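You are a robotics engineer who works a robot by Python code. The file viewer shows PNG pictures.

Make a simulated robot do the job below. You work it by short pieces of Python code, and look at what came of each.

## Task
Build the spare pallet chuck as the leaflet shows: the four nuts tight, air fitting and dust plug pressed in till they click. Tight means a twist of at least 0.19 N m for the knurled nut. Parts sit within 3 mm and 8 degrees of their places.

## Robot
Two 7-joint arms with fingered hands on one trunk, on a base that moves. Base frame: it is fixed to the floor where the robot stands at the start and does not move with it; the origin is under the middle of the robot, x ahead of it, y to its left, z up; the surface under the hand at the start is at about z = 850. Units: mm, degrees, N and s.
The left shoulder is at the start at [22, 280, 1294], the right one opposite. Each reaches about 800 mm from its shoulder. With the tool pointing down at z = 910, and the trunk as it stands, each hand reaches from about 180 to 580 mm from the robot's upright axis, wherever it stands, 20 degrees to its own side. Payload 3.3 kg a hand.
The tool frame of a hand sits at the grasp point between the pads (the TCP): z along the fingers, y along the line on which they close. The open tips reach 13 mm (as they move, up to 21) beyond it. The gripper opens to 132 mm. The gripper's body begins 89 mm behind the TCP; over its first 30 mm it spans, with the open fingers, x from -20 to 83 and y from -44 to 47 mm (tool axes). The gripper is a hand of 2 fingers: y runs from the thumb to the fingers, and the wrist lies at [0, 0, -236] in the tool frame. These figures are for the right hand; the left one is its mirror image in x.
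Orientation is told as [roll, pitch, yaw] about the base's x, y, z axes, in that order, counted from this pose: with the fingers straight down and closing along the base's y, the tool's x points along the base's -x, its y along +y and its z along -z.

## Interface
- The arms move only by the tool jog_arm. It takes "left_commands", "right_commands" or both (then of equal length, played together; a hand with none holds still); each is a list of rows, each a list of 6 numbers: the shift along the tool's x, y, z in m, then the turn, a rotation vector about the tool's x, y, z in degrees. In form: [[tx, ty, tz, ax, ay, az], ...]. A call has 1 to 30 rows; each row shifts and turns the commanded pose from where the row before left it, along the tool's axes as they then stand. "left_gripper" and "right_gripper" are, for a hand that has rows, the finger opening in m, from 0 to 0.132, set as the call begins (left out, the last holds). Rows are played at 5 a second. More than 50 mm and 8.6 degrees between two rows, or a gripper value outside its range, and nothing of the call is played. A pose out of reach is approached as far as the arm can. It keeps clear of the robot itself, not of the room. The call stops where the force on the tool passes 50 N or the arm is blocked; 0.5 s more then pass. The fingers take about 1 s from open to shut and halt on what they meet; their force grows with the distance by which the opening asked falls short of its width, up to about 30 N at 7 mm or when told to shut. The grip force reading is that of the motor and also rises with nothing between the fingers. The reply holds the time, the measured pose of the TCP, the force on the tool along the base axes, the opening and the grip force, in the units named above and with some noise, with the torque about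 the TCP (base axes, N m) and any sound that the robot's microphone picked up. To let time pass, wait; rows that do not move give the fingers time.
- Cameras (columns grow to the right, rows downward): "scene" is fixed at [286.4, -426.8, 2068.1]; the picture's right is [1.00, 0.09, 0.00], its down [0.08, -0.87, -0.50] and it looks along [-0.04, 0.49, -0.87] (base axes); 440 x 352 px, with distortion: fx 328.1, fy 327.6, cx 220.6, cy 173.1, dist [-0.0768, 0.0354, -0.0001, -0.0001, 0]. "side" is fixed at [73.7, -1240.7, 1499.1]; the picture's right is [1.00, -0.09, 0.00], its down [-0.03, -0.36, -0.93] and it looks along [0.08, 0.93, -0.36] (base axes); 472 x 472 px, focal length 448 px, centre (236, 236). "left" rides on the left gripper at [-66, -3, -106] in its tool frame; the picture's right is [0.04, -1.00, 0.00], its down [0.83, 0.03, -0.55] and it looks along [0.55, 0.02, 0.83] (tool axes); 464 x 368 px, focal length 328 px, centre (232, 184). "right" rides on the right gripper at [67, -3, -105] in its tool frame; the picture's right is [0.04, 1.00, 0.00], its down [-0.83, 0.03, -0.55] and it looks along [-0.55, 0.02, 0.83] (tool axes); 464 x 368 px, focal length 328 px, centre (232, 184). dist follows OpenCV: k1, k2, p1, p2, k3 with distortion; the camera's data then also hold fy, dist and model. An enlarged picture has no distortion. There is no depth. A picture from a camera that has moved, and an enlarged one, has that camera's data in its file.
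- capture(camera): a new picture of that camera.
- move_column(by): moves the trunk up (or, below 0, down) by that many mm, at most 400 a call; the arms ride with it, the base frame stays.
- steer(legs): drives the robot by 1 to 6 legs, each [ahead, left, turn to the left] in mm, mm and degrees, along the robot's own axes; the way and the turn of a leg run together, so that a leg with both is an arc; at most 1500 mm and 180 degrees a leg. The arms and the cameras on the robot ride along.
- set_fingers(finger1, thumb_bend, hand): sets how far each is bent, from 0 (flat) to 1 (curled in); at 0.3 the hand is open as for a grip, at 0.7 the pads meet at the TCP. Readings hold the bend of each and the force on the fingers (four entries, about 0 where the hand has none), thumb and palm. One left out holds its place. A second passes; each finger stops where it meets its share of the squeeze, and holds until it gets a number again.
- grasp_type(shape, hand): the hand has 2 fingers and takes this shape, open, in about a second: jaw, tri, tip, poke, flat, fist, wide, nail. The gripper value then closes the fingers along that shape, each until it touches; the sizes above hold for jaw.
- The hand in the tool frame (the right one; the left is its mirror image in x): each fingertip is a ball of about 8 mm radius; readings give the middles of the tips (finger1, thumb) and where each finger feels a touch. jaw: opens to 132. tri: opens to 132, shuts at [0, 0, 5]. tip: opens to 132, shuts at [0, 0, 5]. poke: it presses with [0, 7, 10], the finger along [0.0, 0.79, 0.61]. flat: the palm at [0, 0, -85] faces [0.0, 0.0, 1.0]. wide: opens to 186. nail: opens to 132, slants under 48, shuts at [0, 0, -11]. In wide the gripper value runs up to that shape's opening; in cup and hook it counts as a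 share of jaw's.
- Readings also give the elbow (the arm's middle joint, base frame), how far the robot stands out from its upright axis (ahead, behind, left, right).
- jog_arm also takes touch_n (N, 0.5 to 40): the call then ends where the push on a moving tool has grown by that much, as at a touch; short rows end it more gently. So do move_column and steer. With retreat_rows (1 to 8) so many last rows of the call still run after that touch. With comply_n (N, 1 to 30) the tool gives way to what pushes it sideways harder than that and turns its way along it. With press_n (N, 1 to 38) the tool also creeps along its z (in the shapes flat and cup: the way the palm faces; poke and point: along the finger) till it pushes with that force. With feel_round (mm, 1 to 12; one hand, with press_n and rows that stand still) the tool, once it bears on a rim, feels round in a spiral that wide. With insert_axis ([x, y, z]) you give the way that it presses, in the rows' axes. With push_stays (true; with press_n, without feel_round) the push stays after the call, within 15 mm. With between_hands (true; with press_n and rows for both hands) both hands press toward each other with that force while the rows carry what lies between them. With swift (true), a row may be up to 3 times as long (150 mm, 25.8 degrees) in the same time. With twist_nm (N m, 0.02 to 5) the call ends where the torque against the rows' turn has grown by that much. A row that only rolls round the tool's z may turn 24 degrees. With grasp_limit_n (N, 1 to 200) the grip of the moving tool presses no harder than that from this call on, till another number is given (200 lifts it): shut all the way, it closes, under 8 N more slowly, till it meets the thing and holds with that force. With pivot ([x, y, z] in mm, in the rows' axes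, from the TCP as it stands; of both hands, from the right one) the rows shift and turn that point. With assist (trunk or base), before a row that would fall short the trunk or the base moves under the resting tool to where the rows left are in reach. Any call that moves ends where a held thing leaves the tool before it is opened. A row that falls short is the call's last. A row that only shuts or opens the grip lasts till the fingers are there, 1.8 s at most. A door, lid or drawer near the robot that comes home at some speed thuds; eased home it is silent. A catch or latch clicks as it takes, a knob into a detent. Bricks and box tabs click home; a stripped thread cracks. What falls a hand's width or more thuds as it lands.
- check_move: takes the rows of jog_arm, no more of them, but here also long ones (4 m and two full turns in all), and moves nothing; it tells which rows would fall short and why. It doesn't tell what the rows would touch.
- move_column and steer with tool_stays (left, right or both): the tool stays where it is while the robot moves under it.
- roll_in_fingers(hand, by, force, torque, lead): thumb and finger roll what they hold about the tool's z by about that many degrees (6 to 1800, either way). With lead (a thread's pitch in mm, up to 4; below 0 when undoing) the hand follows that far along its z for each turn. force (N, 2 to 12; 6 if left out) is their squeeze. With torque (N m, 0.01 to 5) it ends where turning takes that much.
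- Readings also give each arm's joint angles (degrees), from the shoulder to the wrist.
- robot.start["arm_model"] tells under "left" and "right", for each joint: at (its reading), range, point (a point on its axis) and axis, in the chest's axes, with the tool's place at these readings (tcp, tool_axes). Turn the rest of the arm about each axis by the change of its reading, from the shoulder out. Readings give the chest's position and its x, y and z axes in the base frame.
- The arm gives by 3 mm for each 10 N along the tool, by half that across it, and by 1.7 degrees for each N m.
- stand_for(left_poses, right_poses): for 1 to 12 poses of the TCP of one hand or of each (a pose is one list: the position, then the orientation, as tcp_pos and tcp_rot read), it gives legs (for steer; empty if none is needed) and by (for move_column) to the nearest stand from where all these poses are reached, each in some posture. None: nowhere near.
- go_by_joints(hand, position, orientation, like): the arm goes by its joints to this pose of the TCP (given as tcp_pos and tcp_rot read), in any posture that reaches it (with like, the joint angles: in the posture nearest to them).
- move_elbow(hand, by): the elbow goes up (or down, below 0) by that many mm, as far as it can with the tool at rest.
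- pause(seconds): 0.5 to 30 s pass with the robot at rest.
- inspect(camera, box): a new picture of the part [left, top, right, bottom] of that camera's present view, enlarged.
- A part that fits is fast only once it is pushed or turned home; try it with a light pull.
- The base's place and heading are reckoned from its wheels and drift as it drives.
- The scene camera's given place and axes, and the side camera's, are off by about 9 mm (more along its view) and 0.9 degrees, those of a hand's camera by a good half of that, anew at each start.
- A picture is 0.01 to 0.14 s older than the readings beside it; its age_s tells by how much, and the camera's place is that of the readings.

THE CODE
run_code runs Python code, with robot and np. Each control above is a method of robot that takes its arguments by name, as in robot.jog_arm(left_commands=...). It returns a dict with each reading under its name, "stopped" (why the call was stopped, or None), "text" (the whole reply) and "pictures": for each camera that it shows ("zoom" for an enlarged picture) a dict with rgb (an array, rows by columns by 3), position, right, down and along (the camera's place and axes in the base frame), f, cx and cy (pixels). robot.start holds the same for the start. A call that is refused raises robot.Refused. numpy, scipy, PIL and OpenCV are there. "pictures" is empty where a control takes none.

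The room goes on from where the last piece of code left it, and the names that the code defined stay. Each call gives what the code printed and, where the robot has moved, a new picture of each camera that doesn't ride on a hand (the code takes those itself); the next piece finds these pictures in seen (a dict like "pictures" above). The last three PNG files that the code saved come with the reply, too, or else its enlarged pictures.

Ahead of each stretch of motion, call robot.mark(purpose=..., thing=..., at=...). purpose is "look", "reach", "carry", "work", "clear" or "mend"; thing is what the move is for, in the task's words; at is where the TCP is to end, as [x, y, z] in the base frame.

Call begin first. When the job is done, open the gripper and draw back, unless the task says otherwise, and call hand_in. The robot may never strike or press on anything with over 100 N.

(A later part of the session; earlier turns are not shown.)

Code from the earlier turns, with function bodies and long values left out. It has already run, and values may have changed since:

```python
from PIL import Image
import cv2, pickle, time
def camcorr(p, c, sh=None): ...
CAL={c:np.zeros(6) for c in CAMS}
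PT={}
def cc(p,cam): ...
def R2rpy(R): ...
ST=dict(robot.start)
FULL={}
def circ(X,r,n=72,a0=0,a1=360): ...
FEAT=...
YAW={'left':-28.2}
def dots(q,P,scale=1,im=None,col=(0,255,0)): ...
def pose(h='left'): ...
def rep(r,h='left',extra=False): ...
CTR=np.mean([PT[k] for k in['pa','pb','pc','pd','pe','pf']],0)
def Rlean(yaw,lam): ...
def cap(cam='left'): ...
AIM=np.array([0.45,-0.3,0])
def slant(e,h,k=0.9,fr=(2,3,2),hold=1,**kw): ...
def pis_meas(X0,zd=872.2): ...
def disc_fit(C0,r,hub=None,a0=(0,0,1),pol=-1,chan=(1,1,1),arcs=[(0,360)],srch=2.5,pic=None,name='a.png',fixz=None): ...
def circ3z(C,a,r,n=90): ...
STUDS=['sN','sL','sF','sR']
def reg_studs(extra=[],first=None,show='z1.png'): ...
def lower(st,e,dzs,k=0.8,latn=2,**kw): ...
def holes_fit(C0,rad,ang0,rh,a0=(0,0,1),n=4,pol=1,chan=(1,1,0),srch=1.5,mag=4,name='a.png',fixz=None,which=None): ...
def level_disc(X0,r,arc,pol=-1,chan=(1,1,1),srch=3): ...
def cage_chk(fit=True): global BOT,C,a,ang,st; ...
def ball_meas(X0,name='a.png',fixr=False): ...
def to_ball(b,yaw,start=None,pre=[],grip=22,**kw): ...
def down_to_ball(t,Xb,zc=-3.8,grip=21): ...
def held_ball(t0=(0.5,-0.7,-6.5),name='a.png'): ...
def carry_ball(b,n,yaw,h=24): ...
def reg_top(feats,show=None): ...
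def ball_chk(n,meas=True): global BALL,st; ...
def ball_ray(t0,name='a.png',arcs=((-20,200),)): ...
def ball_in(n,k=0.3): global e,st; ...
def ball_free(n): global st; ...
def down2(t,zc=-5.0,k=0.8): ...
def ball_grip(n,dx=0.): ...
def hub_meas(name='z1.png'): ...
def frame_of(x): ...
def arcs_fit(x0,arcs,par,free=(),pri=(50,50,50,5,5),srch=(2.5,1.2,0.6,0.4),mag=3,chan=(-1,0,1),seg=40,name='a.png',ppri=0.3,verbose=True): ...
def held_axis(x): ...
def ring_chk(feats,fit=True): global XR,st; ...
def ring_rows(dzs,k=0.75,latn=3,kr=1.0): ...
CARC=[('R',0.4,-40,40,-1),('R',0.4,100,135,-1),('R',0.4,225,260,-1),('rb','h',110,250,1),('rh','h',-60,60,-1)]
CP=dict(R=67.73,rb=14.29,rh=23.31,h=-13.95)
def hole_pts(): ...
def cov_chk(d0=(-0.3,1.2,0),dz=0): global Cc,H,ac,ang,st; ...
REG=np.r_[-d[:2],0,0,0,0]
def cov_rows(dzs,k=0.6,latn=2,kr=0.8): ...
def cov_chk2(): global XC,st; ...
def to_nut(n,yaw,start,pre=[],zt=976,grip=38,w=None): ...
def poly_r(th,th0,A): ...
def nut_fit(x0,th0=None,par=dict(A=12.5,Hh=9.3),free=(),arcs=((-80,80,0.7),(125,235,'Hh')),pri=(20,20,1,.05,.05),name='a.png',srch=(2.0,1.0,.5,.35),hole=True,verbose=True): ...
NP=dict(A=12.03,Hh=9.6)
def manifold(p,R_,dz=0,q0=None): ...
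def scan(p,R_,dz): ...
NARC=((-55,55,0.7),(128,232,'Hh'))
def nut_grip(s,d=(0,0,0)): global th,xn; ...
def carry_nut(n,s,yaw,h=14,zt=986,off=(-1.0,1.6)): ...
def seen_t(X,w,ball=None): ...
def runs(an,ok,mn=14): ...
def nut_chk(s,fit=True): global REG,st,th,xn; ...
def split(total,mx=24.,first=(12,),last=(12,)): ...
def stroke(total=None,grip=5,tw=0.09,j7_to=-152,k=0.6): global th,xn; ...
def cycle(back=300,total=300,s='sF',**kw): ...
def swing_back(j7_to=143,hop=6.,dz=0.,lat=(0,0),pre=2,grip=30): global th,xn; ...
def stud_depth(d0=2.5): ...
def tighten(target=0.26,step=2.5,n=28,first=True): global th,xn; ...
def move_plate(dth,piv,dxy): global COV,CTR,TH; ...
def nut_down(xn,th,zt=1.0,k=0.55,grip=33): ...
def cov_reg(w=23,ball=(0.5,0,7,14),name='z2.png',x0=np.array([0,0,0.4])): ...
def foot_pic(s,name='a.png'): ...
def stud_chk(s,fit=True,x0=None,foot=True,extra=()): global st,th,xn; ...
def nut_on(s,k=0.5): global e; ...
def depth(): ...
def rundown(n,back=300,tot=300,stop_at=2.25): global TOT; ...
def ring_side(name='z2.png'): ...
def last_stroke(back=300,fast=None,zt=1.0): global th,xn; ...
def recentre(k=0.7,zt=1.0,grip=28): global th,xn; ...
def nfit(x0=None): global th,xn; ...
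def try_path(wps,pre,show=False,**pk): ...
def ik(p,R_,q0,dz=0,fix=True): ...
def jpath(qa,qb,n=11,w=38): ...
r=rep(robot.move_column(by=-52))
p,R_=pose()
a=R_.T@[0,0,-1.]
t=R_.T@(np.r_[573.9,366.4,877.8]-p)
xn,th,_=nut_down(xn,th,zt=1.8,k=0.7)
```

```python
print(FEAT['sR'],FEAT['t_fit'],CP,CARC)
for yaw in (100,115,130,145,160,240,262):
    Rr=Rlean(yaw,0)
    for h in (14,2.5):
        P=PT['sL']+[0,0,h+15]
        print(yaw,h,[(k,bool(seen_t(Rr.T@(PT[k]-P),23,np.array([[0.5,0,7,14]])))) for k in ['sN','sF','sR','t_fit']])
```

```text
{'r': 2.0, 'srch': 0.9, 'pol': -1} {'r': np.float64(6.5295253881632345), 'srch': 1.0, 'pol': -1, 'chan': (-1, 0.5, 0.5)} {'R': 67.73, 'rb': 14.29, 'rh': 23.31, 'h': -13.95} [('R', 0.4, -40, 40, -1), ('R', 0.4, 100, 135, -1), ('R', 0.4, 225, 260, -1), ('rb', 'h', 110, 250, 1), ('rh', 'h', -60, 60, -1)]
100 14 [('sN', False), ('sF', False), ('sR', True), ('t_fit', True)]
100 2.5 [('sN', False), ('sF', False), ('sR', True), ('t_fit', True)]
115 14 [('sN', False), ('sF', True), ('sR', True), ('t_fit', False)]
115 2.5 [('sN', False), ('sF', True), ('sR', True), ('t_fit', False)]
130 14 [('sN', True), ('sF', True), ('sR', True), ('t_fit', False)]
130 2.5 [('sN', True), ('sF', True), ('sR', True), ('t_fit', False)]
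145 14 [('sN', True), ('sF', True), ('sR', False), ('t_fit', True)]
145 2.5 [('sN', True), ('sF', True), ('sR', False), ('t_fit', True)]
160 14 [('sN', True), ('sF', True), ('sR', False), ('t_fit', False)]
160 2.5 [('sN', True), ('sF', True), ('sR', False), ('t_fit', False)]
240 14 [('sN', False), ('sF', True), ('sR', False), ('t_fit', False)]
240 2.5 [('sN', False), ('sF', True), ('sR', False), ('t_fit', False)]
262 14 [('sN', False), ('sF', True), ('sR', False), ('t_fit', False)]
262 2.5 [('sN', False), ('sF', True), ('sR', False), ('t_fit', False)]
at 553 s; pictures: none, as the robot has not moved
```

```python
r=carry_nut('n3','sL',130,h=22,zt=990,off=(0,0))
xn,th,_=nut_fit(xn,th,NP,pri=(1,1,1,1,1),arcs=NARC,srch=(1,.5,.35,.3),name='z3.png')
z=cap('left');q=camcorr(FULL['left'],CAL['left'],np.zeros(6)) if False else cc(FULL['left'],'left')
P=np.vstack([circ(PT[s],3,12) for s in STUDS]+[circ(PT[s]+[0,0,2.1],12.3,36) for s in ('sN','sF')]+[circ(np.r_[CTR[:2],948.3],23.3,60),circ(np.r_[CTR[:2],934.3],67.7,120)])
Image.fromarray(cv2.resize(dots(q,P),None,fx=2,fy=2)).save('a.png')
```

```text
t 556.8 stop None | cam-tcp [502.  107.5 980.7] [  0.1  -0.3 130.1] read [502.9, 108.7, 977.8] | F [0.4, -0.6, -1.0] T [-0.04, 0.0, 0.03] | w 20.6 gf 6.3 tips [[0.4, 18.2, 4.8], [-0.4, -17.9, 4.9]] ff [4.7, 0.1, 0.1, 0.0, 4.9, 0.0]
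   >> left_touch: [[-1.3, 13.3, 4.9], [1.5, -11.0, 4.4]]
   rows 13 clear (21.2, 'sL', 11) err [-1.2  2.5 -2.2] q [-0.6, 127.1, -28.5, 124.8, -45.7, 15.3, 9.1]
  nut top in tool [ 0.63  0.58  0.4   0.07 -1.61] flat at 7.1 {} med 0.031
at 557 s; pictures: scene, side, z3.png, a.png
```

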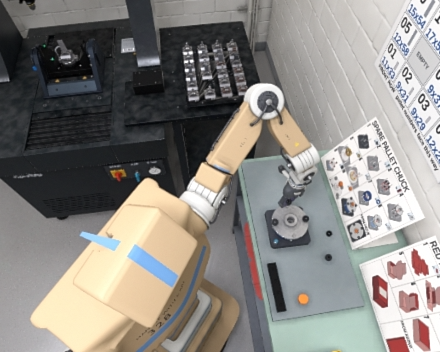

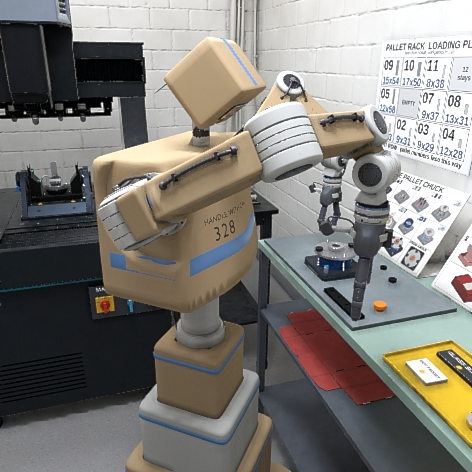

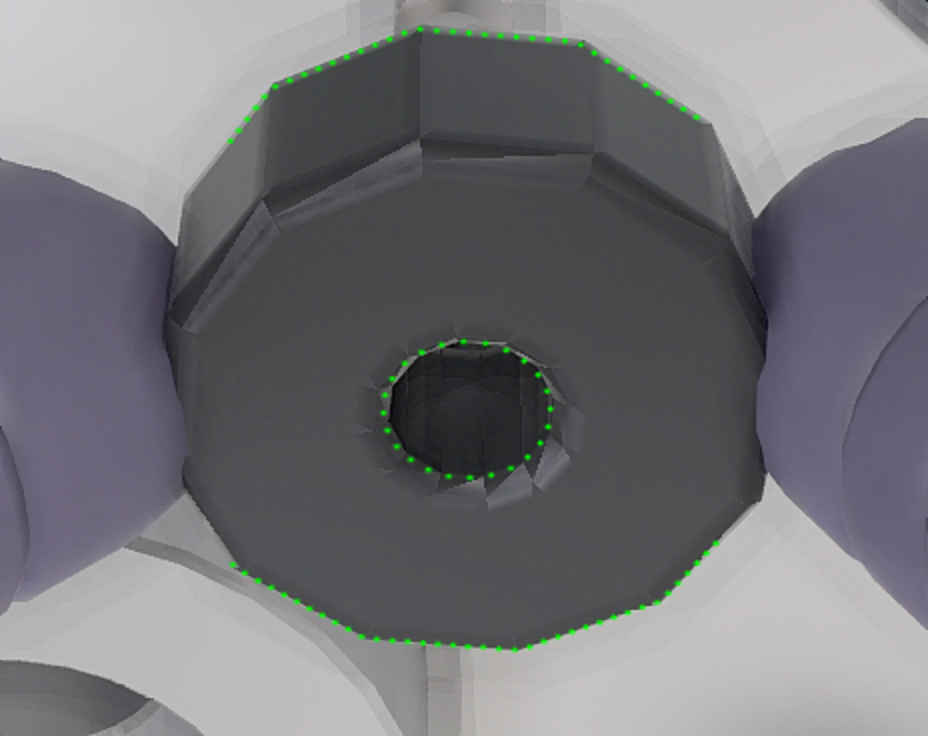

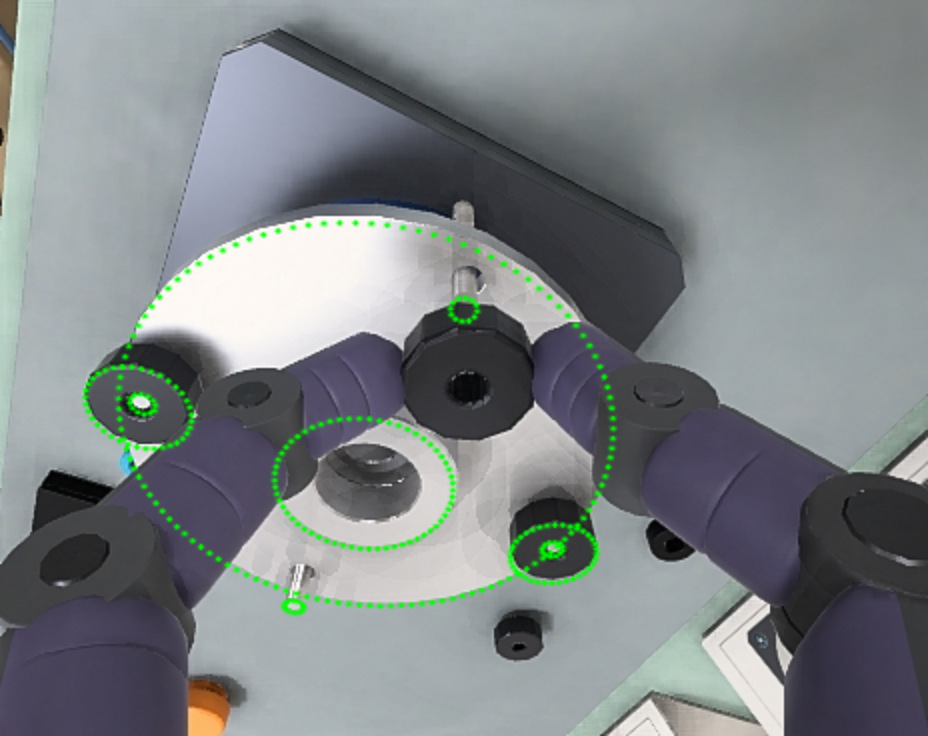

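```python
e=stud_chk('sL',fit=False)
```

```text
reg ['sN', 'sF', 'sR'] [ 0.93 -0.93 -0.46 -0.   -0.01 -0.16] rms 0.28
  nut bottom - stud top [-0.16  1.51 19.67] tool [ -1.35  -0.83 -19.66] tilt [1.1 1.1]
at 557 s; pictures: z1.png, a.png
```

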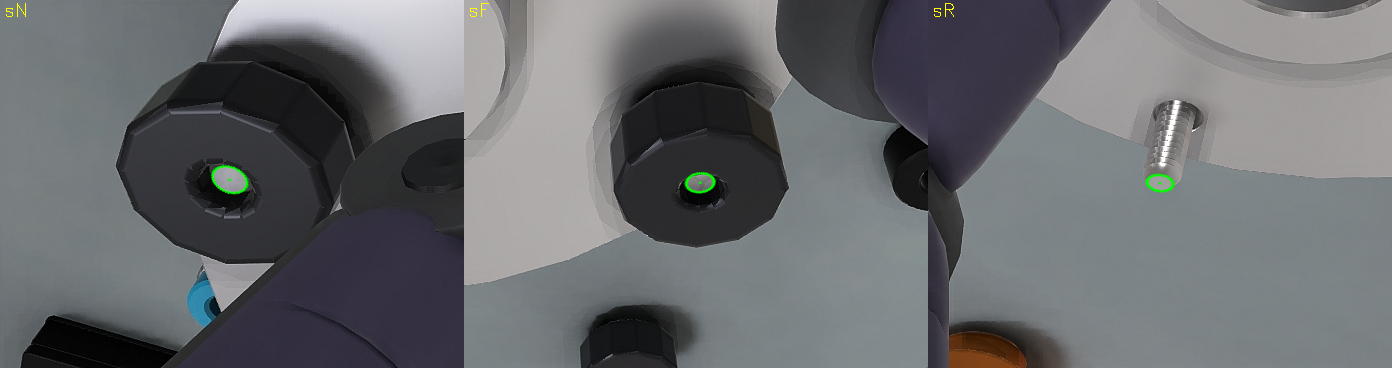

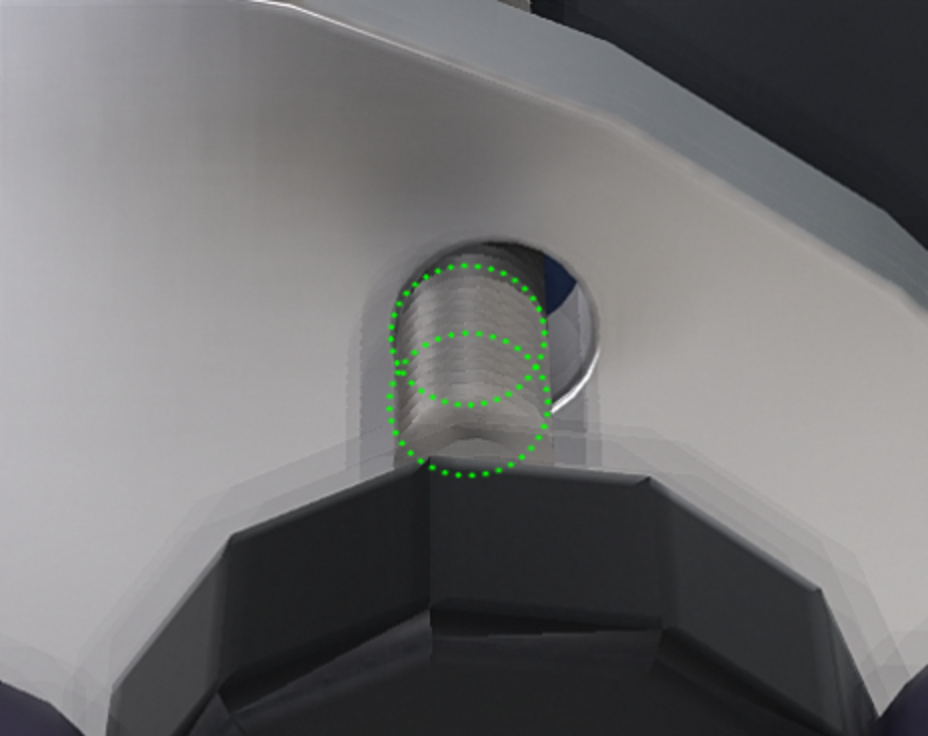

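```python
r=slant(e,2.8,0.5)
e=stud_chk('sL',x0=REG*[1,1,1,0,0,1])
```

```text
t 557.7 stop None | cam-tcp [502.1 105.5 964.8] [  0.2  -0.2 130.1] read [502.8, 107.2, 961.6] | F [0.0, -0.1, 0.5] T [-0.02, 0.0, 0.01] | w 20.6 gf 5.9 tips [[0.4, 18.2, 4.8], [-0.4, -17.9, 4.9]] ff [4.7, 0.1, 0.1, 0.0, 4.8, 0.0]
   >> left_touch: [[-1.6, 13.4, 4.8], [2.6, -10.3, 5.0]]
  nut top in tool [ 0.89  0.51  0.7   0.01 -1.44] flat at 7.3 {} med 0.023
  reg ['sN', 'sF', 'sR'] [ 0.56 -0.23 -0.97  0.02 -0.02 -0.24] rms 0.44
  nut bottom - stud top [-0.31 -0.    2.98] tool [-0.21  0.25 -2.98] tilt [0.8 1. ]
at 558 s; pictures: scene, side, z3.png, z1.png, a.png
```

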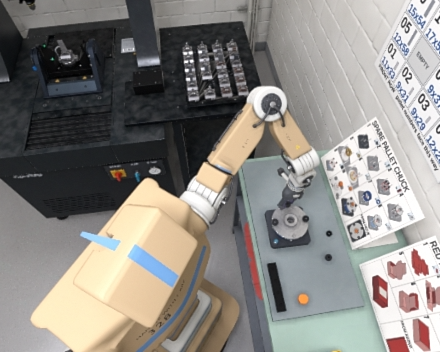

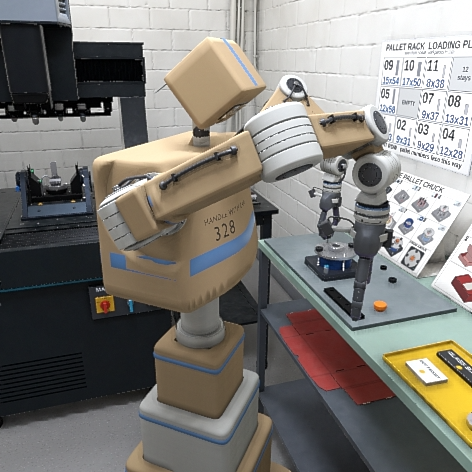

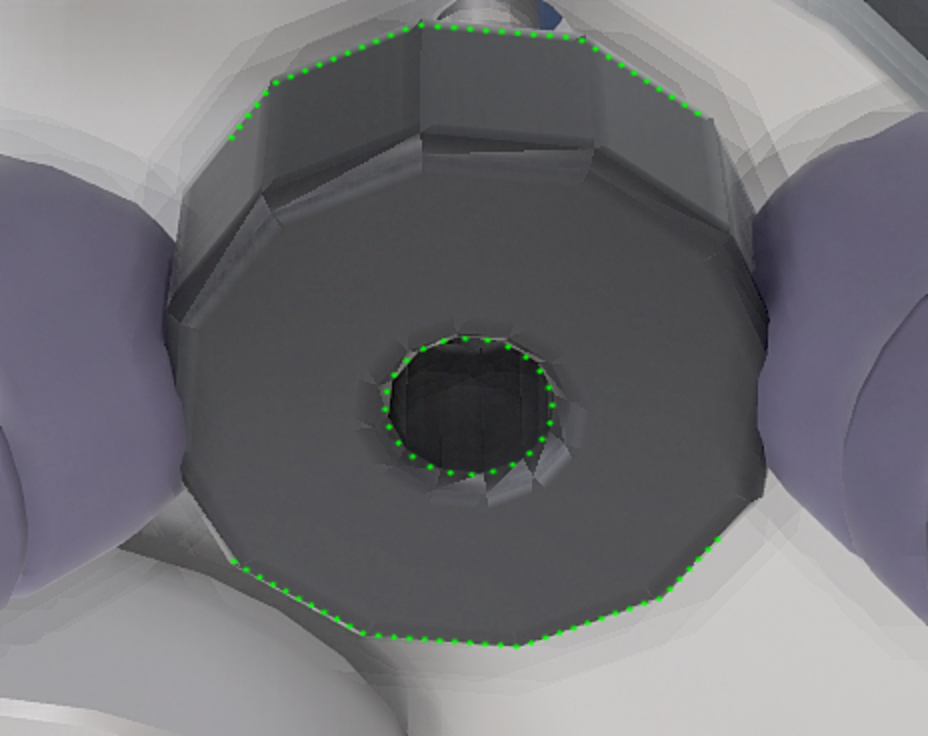

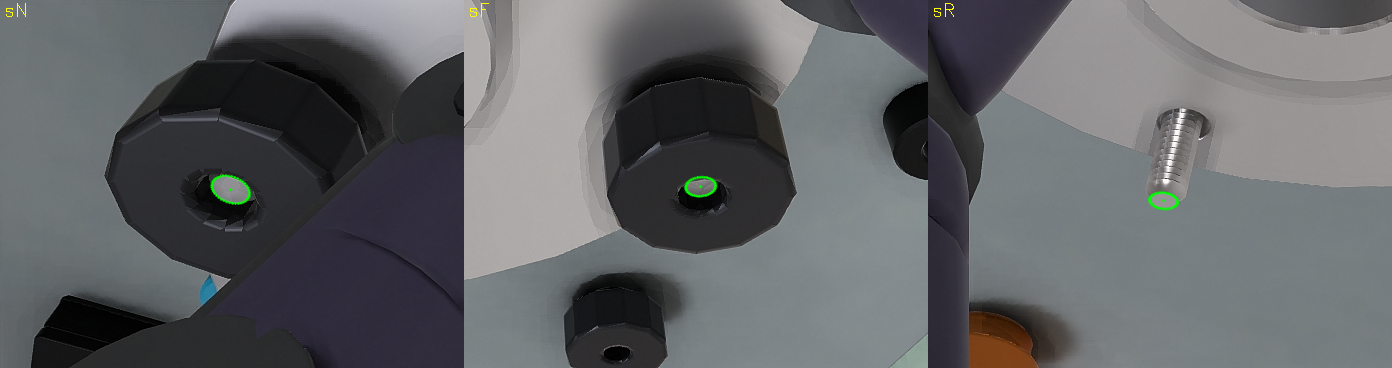

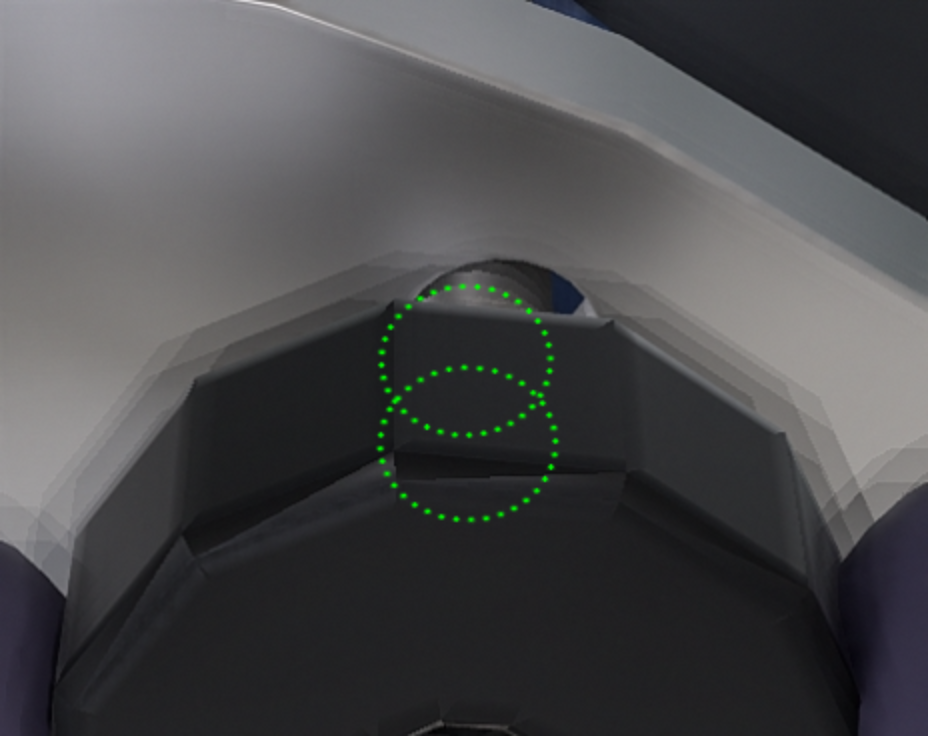

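```python
r=nut_on('sL',k=0.3);print(stud_depth(6))
```

```text
t 559.4 stop stopped in row 6 (left hand): the force on the tool changed by as much as was asked; the commanded pose now lies on the row's line, as far along as the tool got | cam-tcp [501.9 106.  960. ] [  0.1  -0.2 130.2] read [502.3, 106.5, 957.5] | F [0.3, 0.3, 0.1] T [0.0, 0.0, 0.02] | w 20.1 gf 6.0 tips [[0.4, 18.2, 4.8], [-0.4, -17.9, 4.9]] ff [4.6, 0.0, 0.0, 0.1, 5.2, 0.0]
   >> left_touch: [[-0.7, 12.3, 4.9], [1.8, -12.0, 4.9]]
   >> stopped in row 6 (left hand): the force on the tool changed by as much as was asked; the commanded pose now lies on the row's line, as far along as the tool got
  nut top in tool [ 0.72  0.3   0.63  2.35 -1.32] flat at 7.7 {} med 0.021
  reg ['sN', 'sF', 'sR'] [ 0.68 -0.94 -0.7   0.01 -0.01 -0.17] rms 0.31
  nut bottom - stud top [ 0.1  -0.36 -1.5 ] tool [0.34 0.15 1.5 ] tilt [ 2.4 -0.9]
  stud top below nut top 7.17 (e 0.117)
7.172952679511028
at 559 s; pictures: scene, side, z3.png, z1.png, a.png
```

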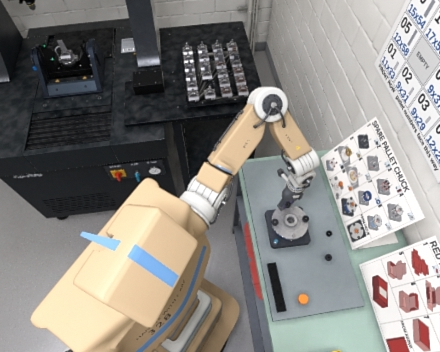

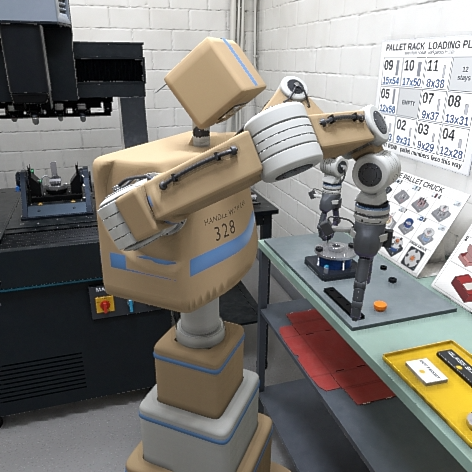

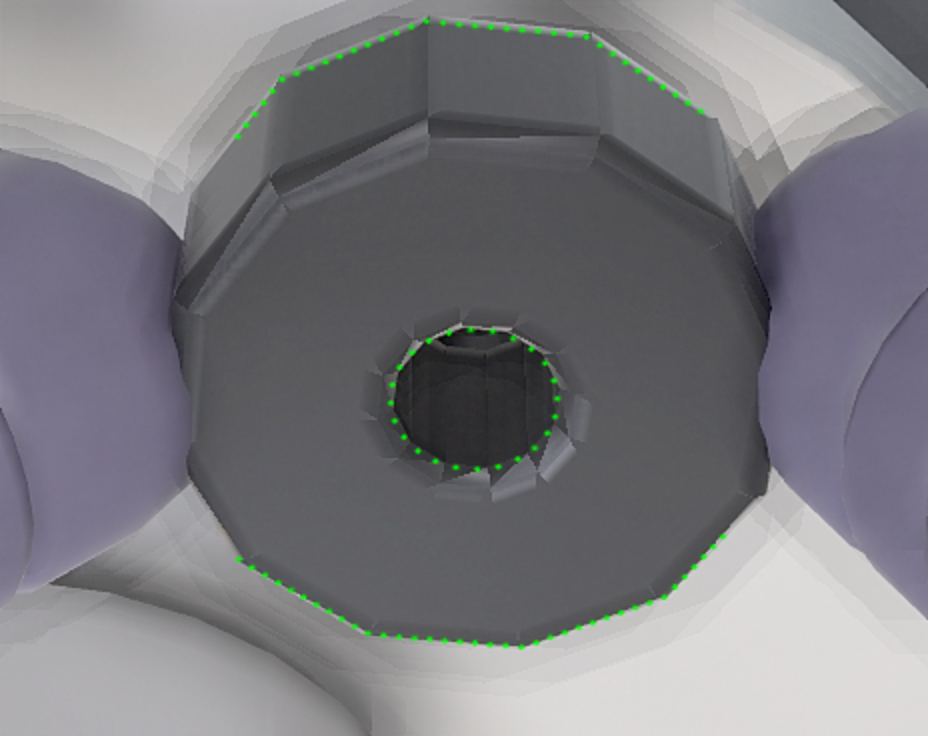

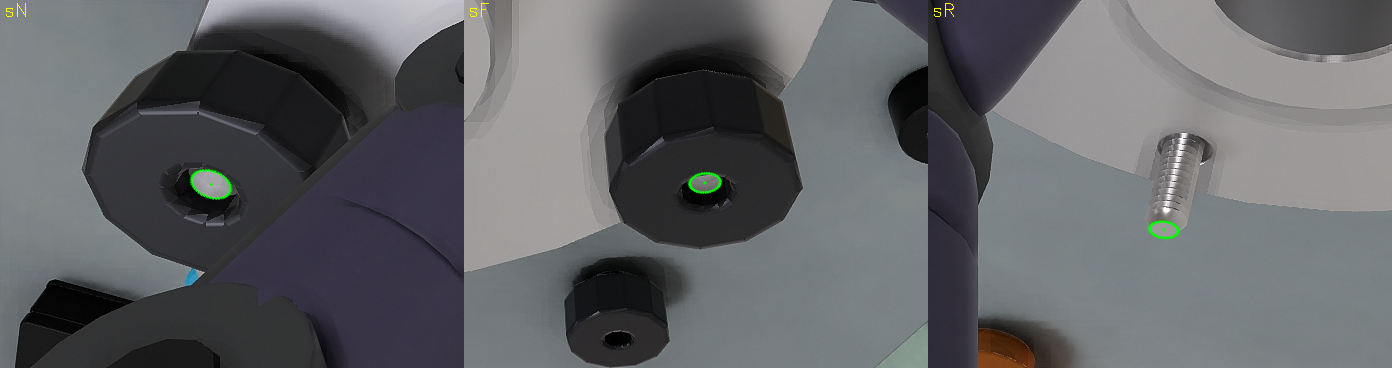

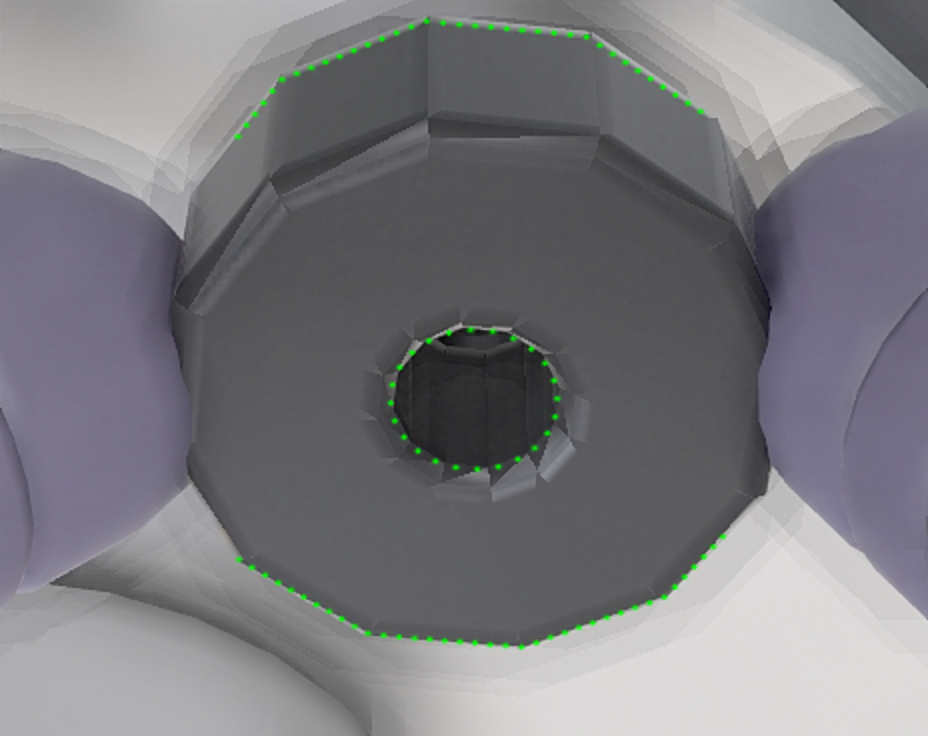

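```python
rows=[[0.00015,-0.00012,0.0008,0,0,0],[0.0001,-0.0001,0.0012,0,0,0]]+[[0,0,v/1000,0,0,0] for v in (1.4,1.2,0.9,0.7,0.6,0.5,0)]
r=rep(robot.jog_arm(left_commands=rows,touch_n=3.0))
e=stud_chk('sL',x0=REG*[1,1,1,0,0,1],foot=False);print(stud_depth(6))
```

```text
t 561.4 stop None | cam-tcp [504.1 105.1 953.3] [  0.1  -0.2 130.2] read [502.7, 106.3, 949.6] | F [-0.1, 0.4, 2.5] T [0.03, 0.01, -0.01] | w 20.0 gf 6.5 tips [[0.3, 18.4, 4.6], [-0.4, -17.9, 4.9]] ff [5.0, 0.0, 0.0, 0.0, 5.3, 0.0]
   >> left_touch: [[-1.1, 13.0, 4.9], [0.8, -11.7, 5.6]]
  nut top in tool [ 0.72  0.13  0.4   0.21 -0.27] flat at 9.3 {} med 0.019
  reg ['sN', 'sF', 'sR'] [-1.22  0.63 -0.64 -0.    0.06  0.17] rms 1.80
  nut bottom - stud top [ 0.1   0.87 -7.98] tool [-0.56 -0.65  7.99] tilt [0.1 0.1]
  stud top below nut top 6.23 (e 0.014)
6.226438554011052
at 561 s; pictures: scene, side, z3.png, z1.png
```

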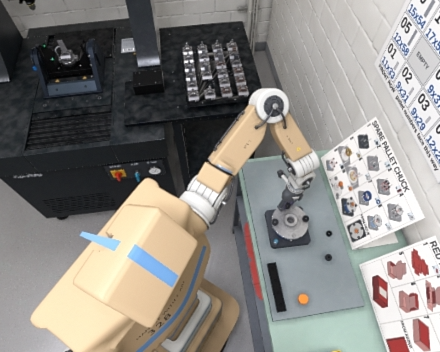

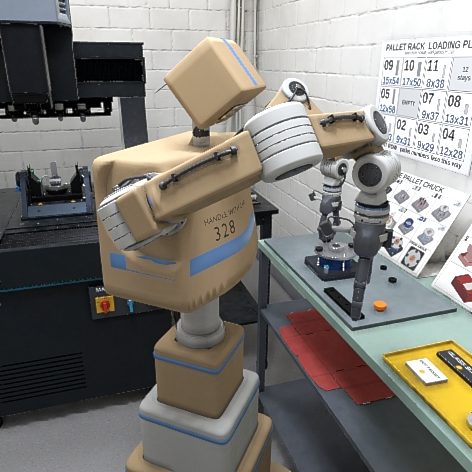

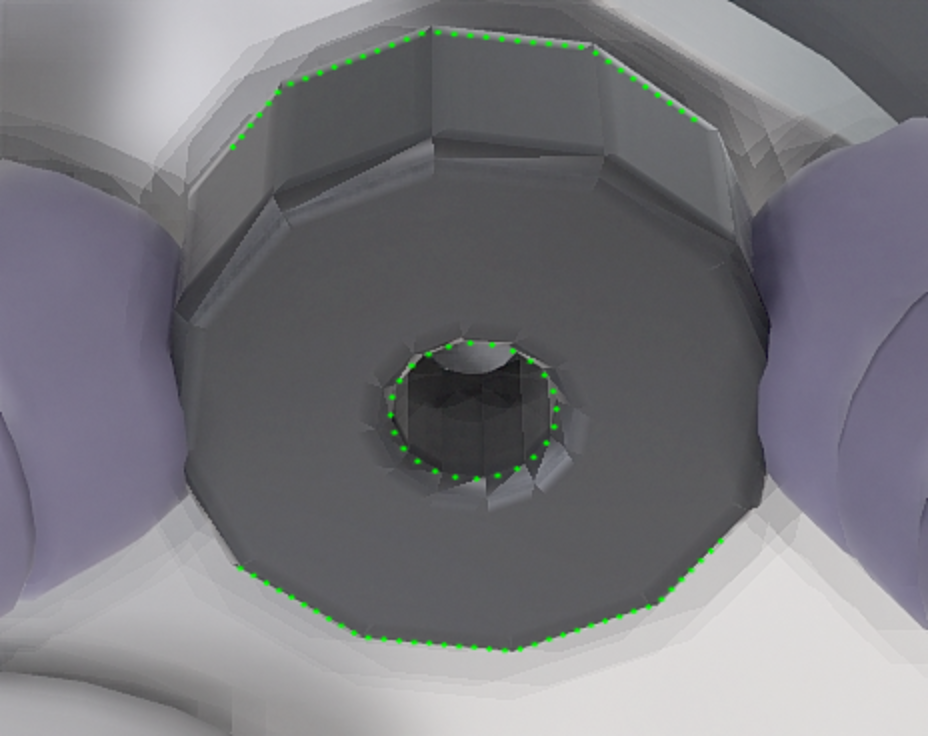

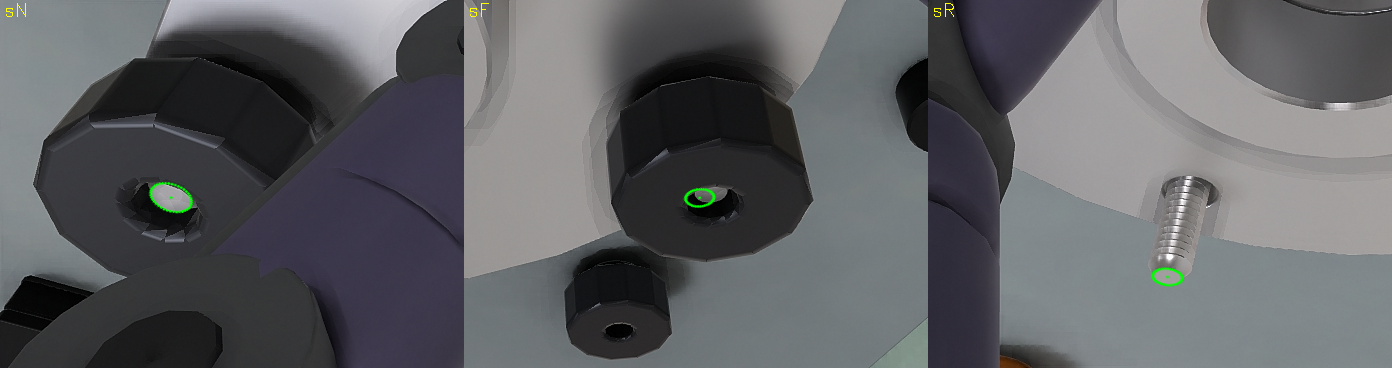

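```python
robot.mark(purpose='work',thing='knurled nut',at=[float(PT['sL'][0]),float(PT['sL'][1]),947.3])
DEP=[6.2];print(ST['left_joint angles'])
A=split(165,first=(8,16),last=(16,8));rows=[[0.,0.,0.,0.,0.,float(a_)] for a_ in A];rows[-1][2]=0.0002
y0=R2rpy(pose()[1])[2]
r=rep(robot.jog_arm(left_commands=rows,twist_nm=0.09));y1=R2rpy(pose()[1])[2];done=(y0-y1+20)%360-20;YAW['left']-=done
nfit();DEP[0]=stud_depth(5.8);print(done,YAW,r['left_joint angles'])
```

```text
[-5.1, 122.9, -27.3, 123.8, -45.1, 10.5, 9.0]
t 563.6 stop None | cam-tcp [502.1 104.6 950.9] [  0.3  -0.  -35.5] read [503.3, 105.4, 949.5] | F [-0.6, -0.4, 1.7] T [0.0, 0.0, 0.01] | w 19.9 gf 5.9 tips [[0.3, 18.4, 4.6], [-0.4, -17.9, 4.9]] ff [4.8, 0.0, 0.0, 0.0, 6.3, 0.0]
   >> left_touch: [[-1.2, 11.3, 4.9], [0.8, -11.6, 4.4]]
  nut top in tool [ 0.72 -0.21  0.13  0.02 -0.32] flat at 9.0 {} med 0.017
  stud top below nut top 5.84 (e 0.022)
165.71846678680976 {'left': np.float64(-35.718466786809756)} [-13.6, 132.7, -31.8, 124.9, -28.9, 11.3, -153.7]
at 564 s; pictures: scene, side, a.png
```

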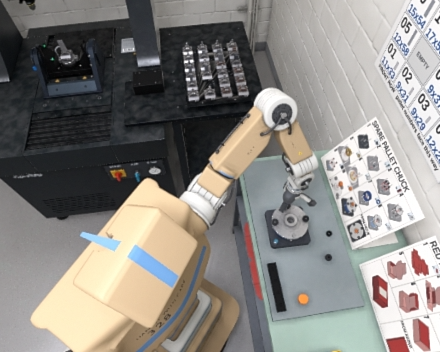

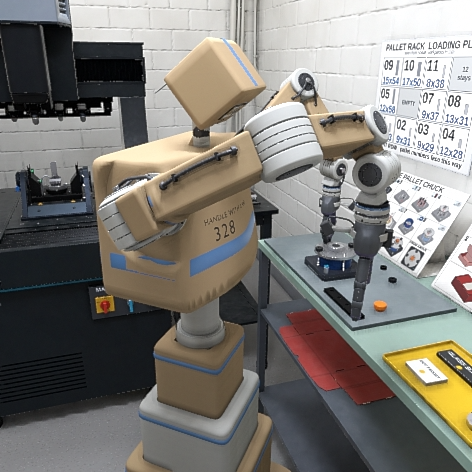

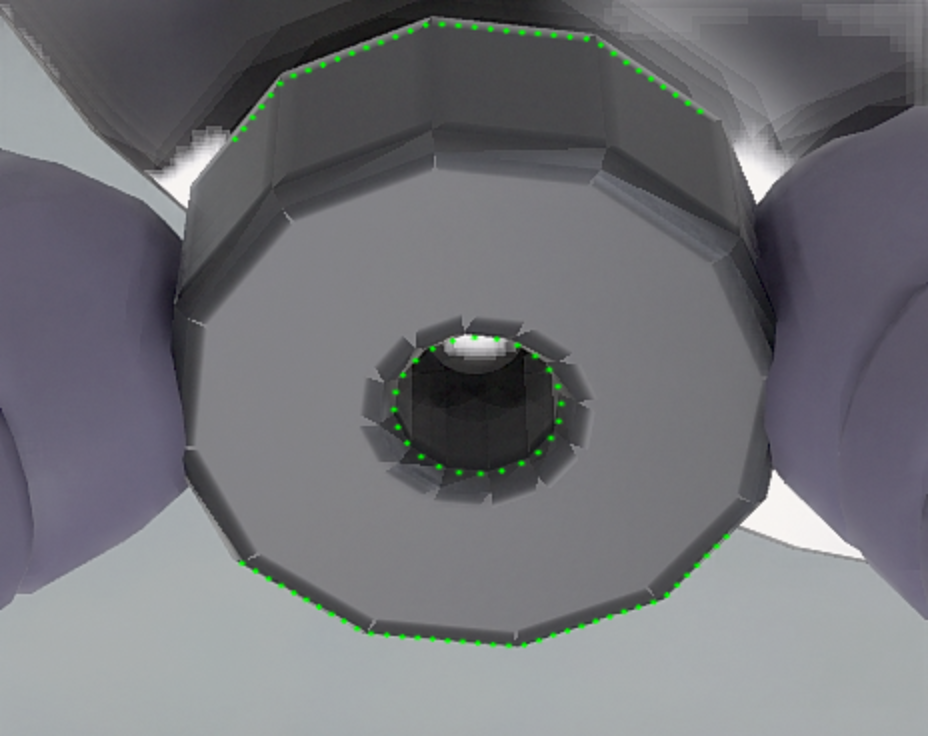

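```python
r=rundown(4,tot=None)
```

```text
t 572.6 stop None open [ 0.7 -1.8  0.1] end [ 0.9 -0.4  0.8] th -11.0 F [0.2, -2.7, 0.3] Tz 0.03 yaw -36 j7 -153.6 depth 5.10 []
t 581.8 stop None open [-0.2  0.7  0.6] end [ 0.  -0.5  1.5] th -1.2 F [-1.6, -1.7, -0.6] Tz 0.04 yaw -36 j7 -153.8 depth 4.21 []
t 591.0 stop None open [-0.1 -0.5  1.2] end [ 0.8 -0.6  1.9] th 5.9 F [0.5, -1.0, 1.1] Tz 0.05 yaw -37 j7 -153.5 depth 3.41 []
t 600.0 stop None open [ 0.8 -0.6  1.3] end [ 0.9 -0.6  1.5] th 7.6 F [0.9, -0.7, 0.3] Tz 0.02 yaw -37 j7 -153.3 depth 2.63 []
at 600 s; pictures: scene, side, z1.png, a.png
```

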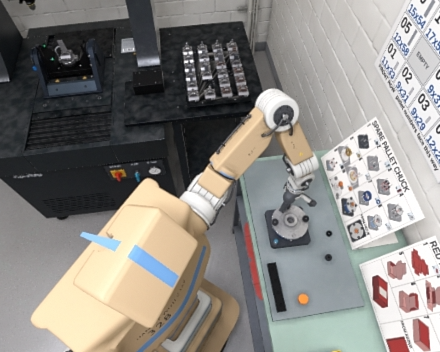

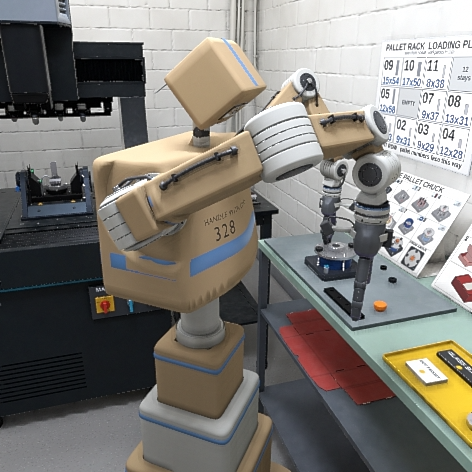

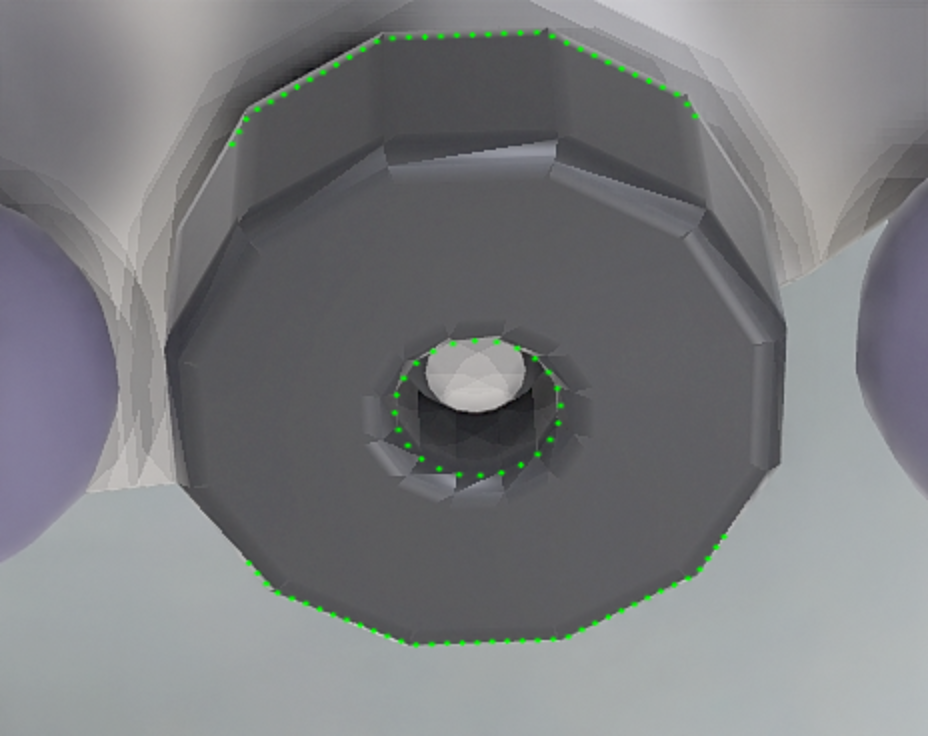

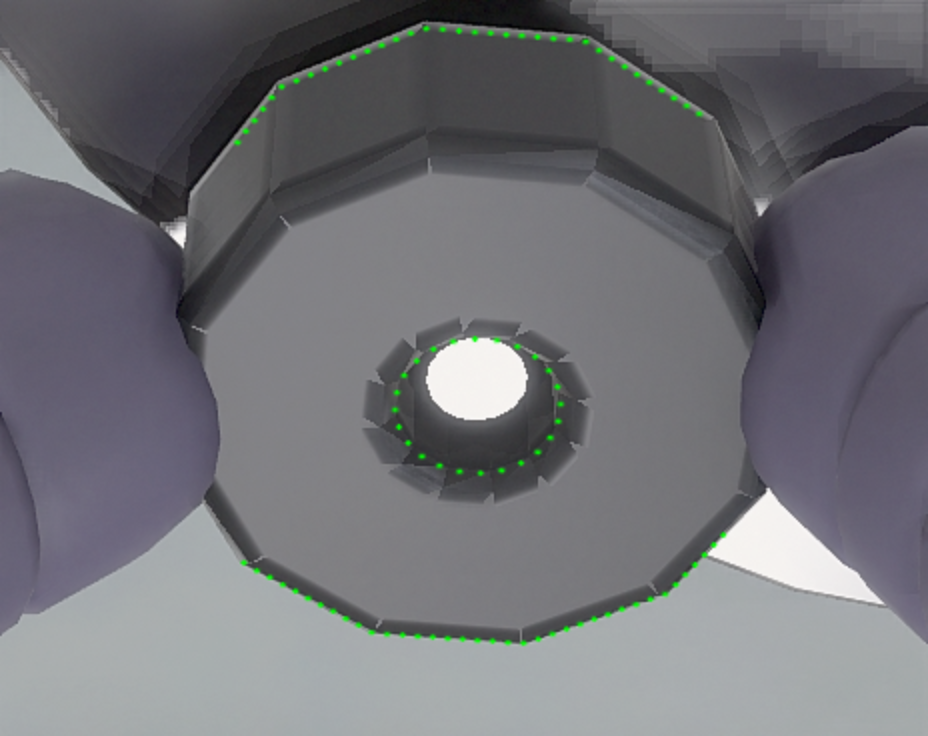

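```python
def last_stroke2(back=300,fast=170,zt=1.0):
    global xn,th
    r=swing_back(j7_to=ST['left_joint angles'][6]+back,dz=float(np.clip(xn[2]-zt,-1,1.3))*0.8,pre=2)
    d_=xn[:3]-[AIM[0],AIM[1],zt];d_[:2]*=0.6*(np.linalg.norm(d_[:2])>0.7);d_[2]*=0.7*(abs(d_[2])>0.4);print(d_)
    r=rep(robot.jog_arm(left_commands=[[float(v/1000) for v in d_]+[0,0,0],[0.]*6],left_gripper=0.0,grasp_limit_n=7))
    room=r['left_joint angles'][6]+163
    A=list(split(fast,first=(8,),last=(12,)));A+=[8.]*int((room-sum(A))/8);A=A[:30];y0=R2rpy(pose()[1])[2]
    r=rep(robot.jog_arm(left_commands=[[0,0,0,0,0,float(a_)] for a_ in A],twist_nm=0.1))
    done=(y0-R2rpy(pose()[1])[2]+20)%360-20;YAW['left']-=done;print('   turned',round(done),'of',round(sum(A)),'yaw',round(YAW['left']),r['left_joint angles'])
    nfit(np.r_[AIM[:2],1.0]);DEP[0]=stud_depth(2);return r
r=last_stroke2(back=305,fast=165)
```

```text
t 604.7 stop None | cam-tcp [502.7 103.5 949.8] [  -0.1    0.2 -103.1] read [503.8, 106.0, 947.1] | F [-0.1, 0.3, 0.4] T [-0.01, 0.0, -0.01] | w 30.6 gf 0.1 tips [[0.2, 22.7, 5.0], [0.3, -24.7, 4.0]] ff [0.0, 0.1, 0.0, 0.0, 0.0, 0.0]
   back 292 q [0.5, 116.2, -25.5, 123.3, -55.0, 8.7, 134.2]
  nut top in tool [ 0.75 -0.94  1.33 -0.15  0.14] flat at -0.3 {} med 0.020
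[ 0.18256634 -0.38645927  0.        ]
t 605.9 stop None | cam-tcp [503.2 105.  950.2] [  -0.2    0.1 -102.8] read [503.4, 106.2, 947.1] | F [0.1, 0.1, -0.3] T [0.0, 0.02, -0.03] | w 20.5 gf 6.9 tips [[0.1, 18.0, 5.6], [-0.2, -18.7, 4.6]] ff [6.8, 0.1, 0.0, 0.0, 6.1, 0.0]
   >> left_touch: [[-0.5, 12.7, 5.3], [0.9, -11.3, 5.3]]
t 611.4 stop stopped in row 25 (left hand): the torque grew by the amount asked; the commanded pose is now the measured one | cam-tcp [500.9 106.  947.9] [ -0.    0.3 -28.5] read [501.8, 107.3, 946.8] | F [-2.5, -0.6, 0.1] T [0.01, 0.03, 0.0] | w 17.2 gf 6.8 tips [[-0.1, 15.0, 5.4], [-0.6, -16.9, 5.3]] ff [6.2, 0.0, 0.0, 0.0, 6.6, 0.1]
   >> left_touch: [[-1.3, 11.7, 4.6], [-0.5, -11.7, 5.4]]
   >> stopped in row 25 (left hand): the torque grew by the amount asked; the commanded pose is now the measured one
   turned 286 of 293 yaw -30 [-15.0, 133.0, -32.1, 124.6, -27.6, 11.3, -146.8]
  nut top in tool [-1.21 -0.63  1.41 -0.25  0.03] flat at -5.6 {} med 0.022
  stud top below nut top 1.91 (e 0.011)
at 611 s; pictures: scene, side, z1.png, a.png
```

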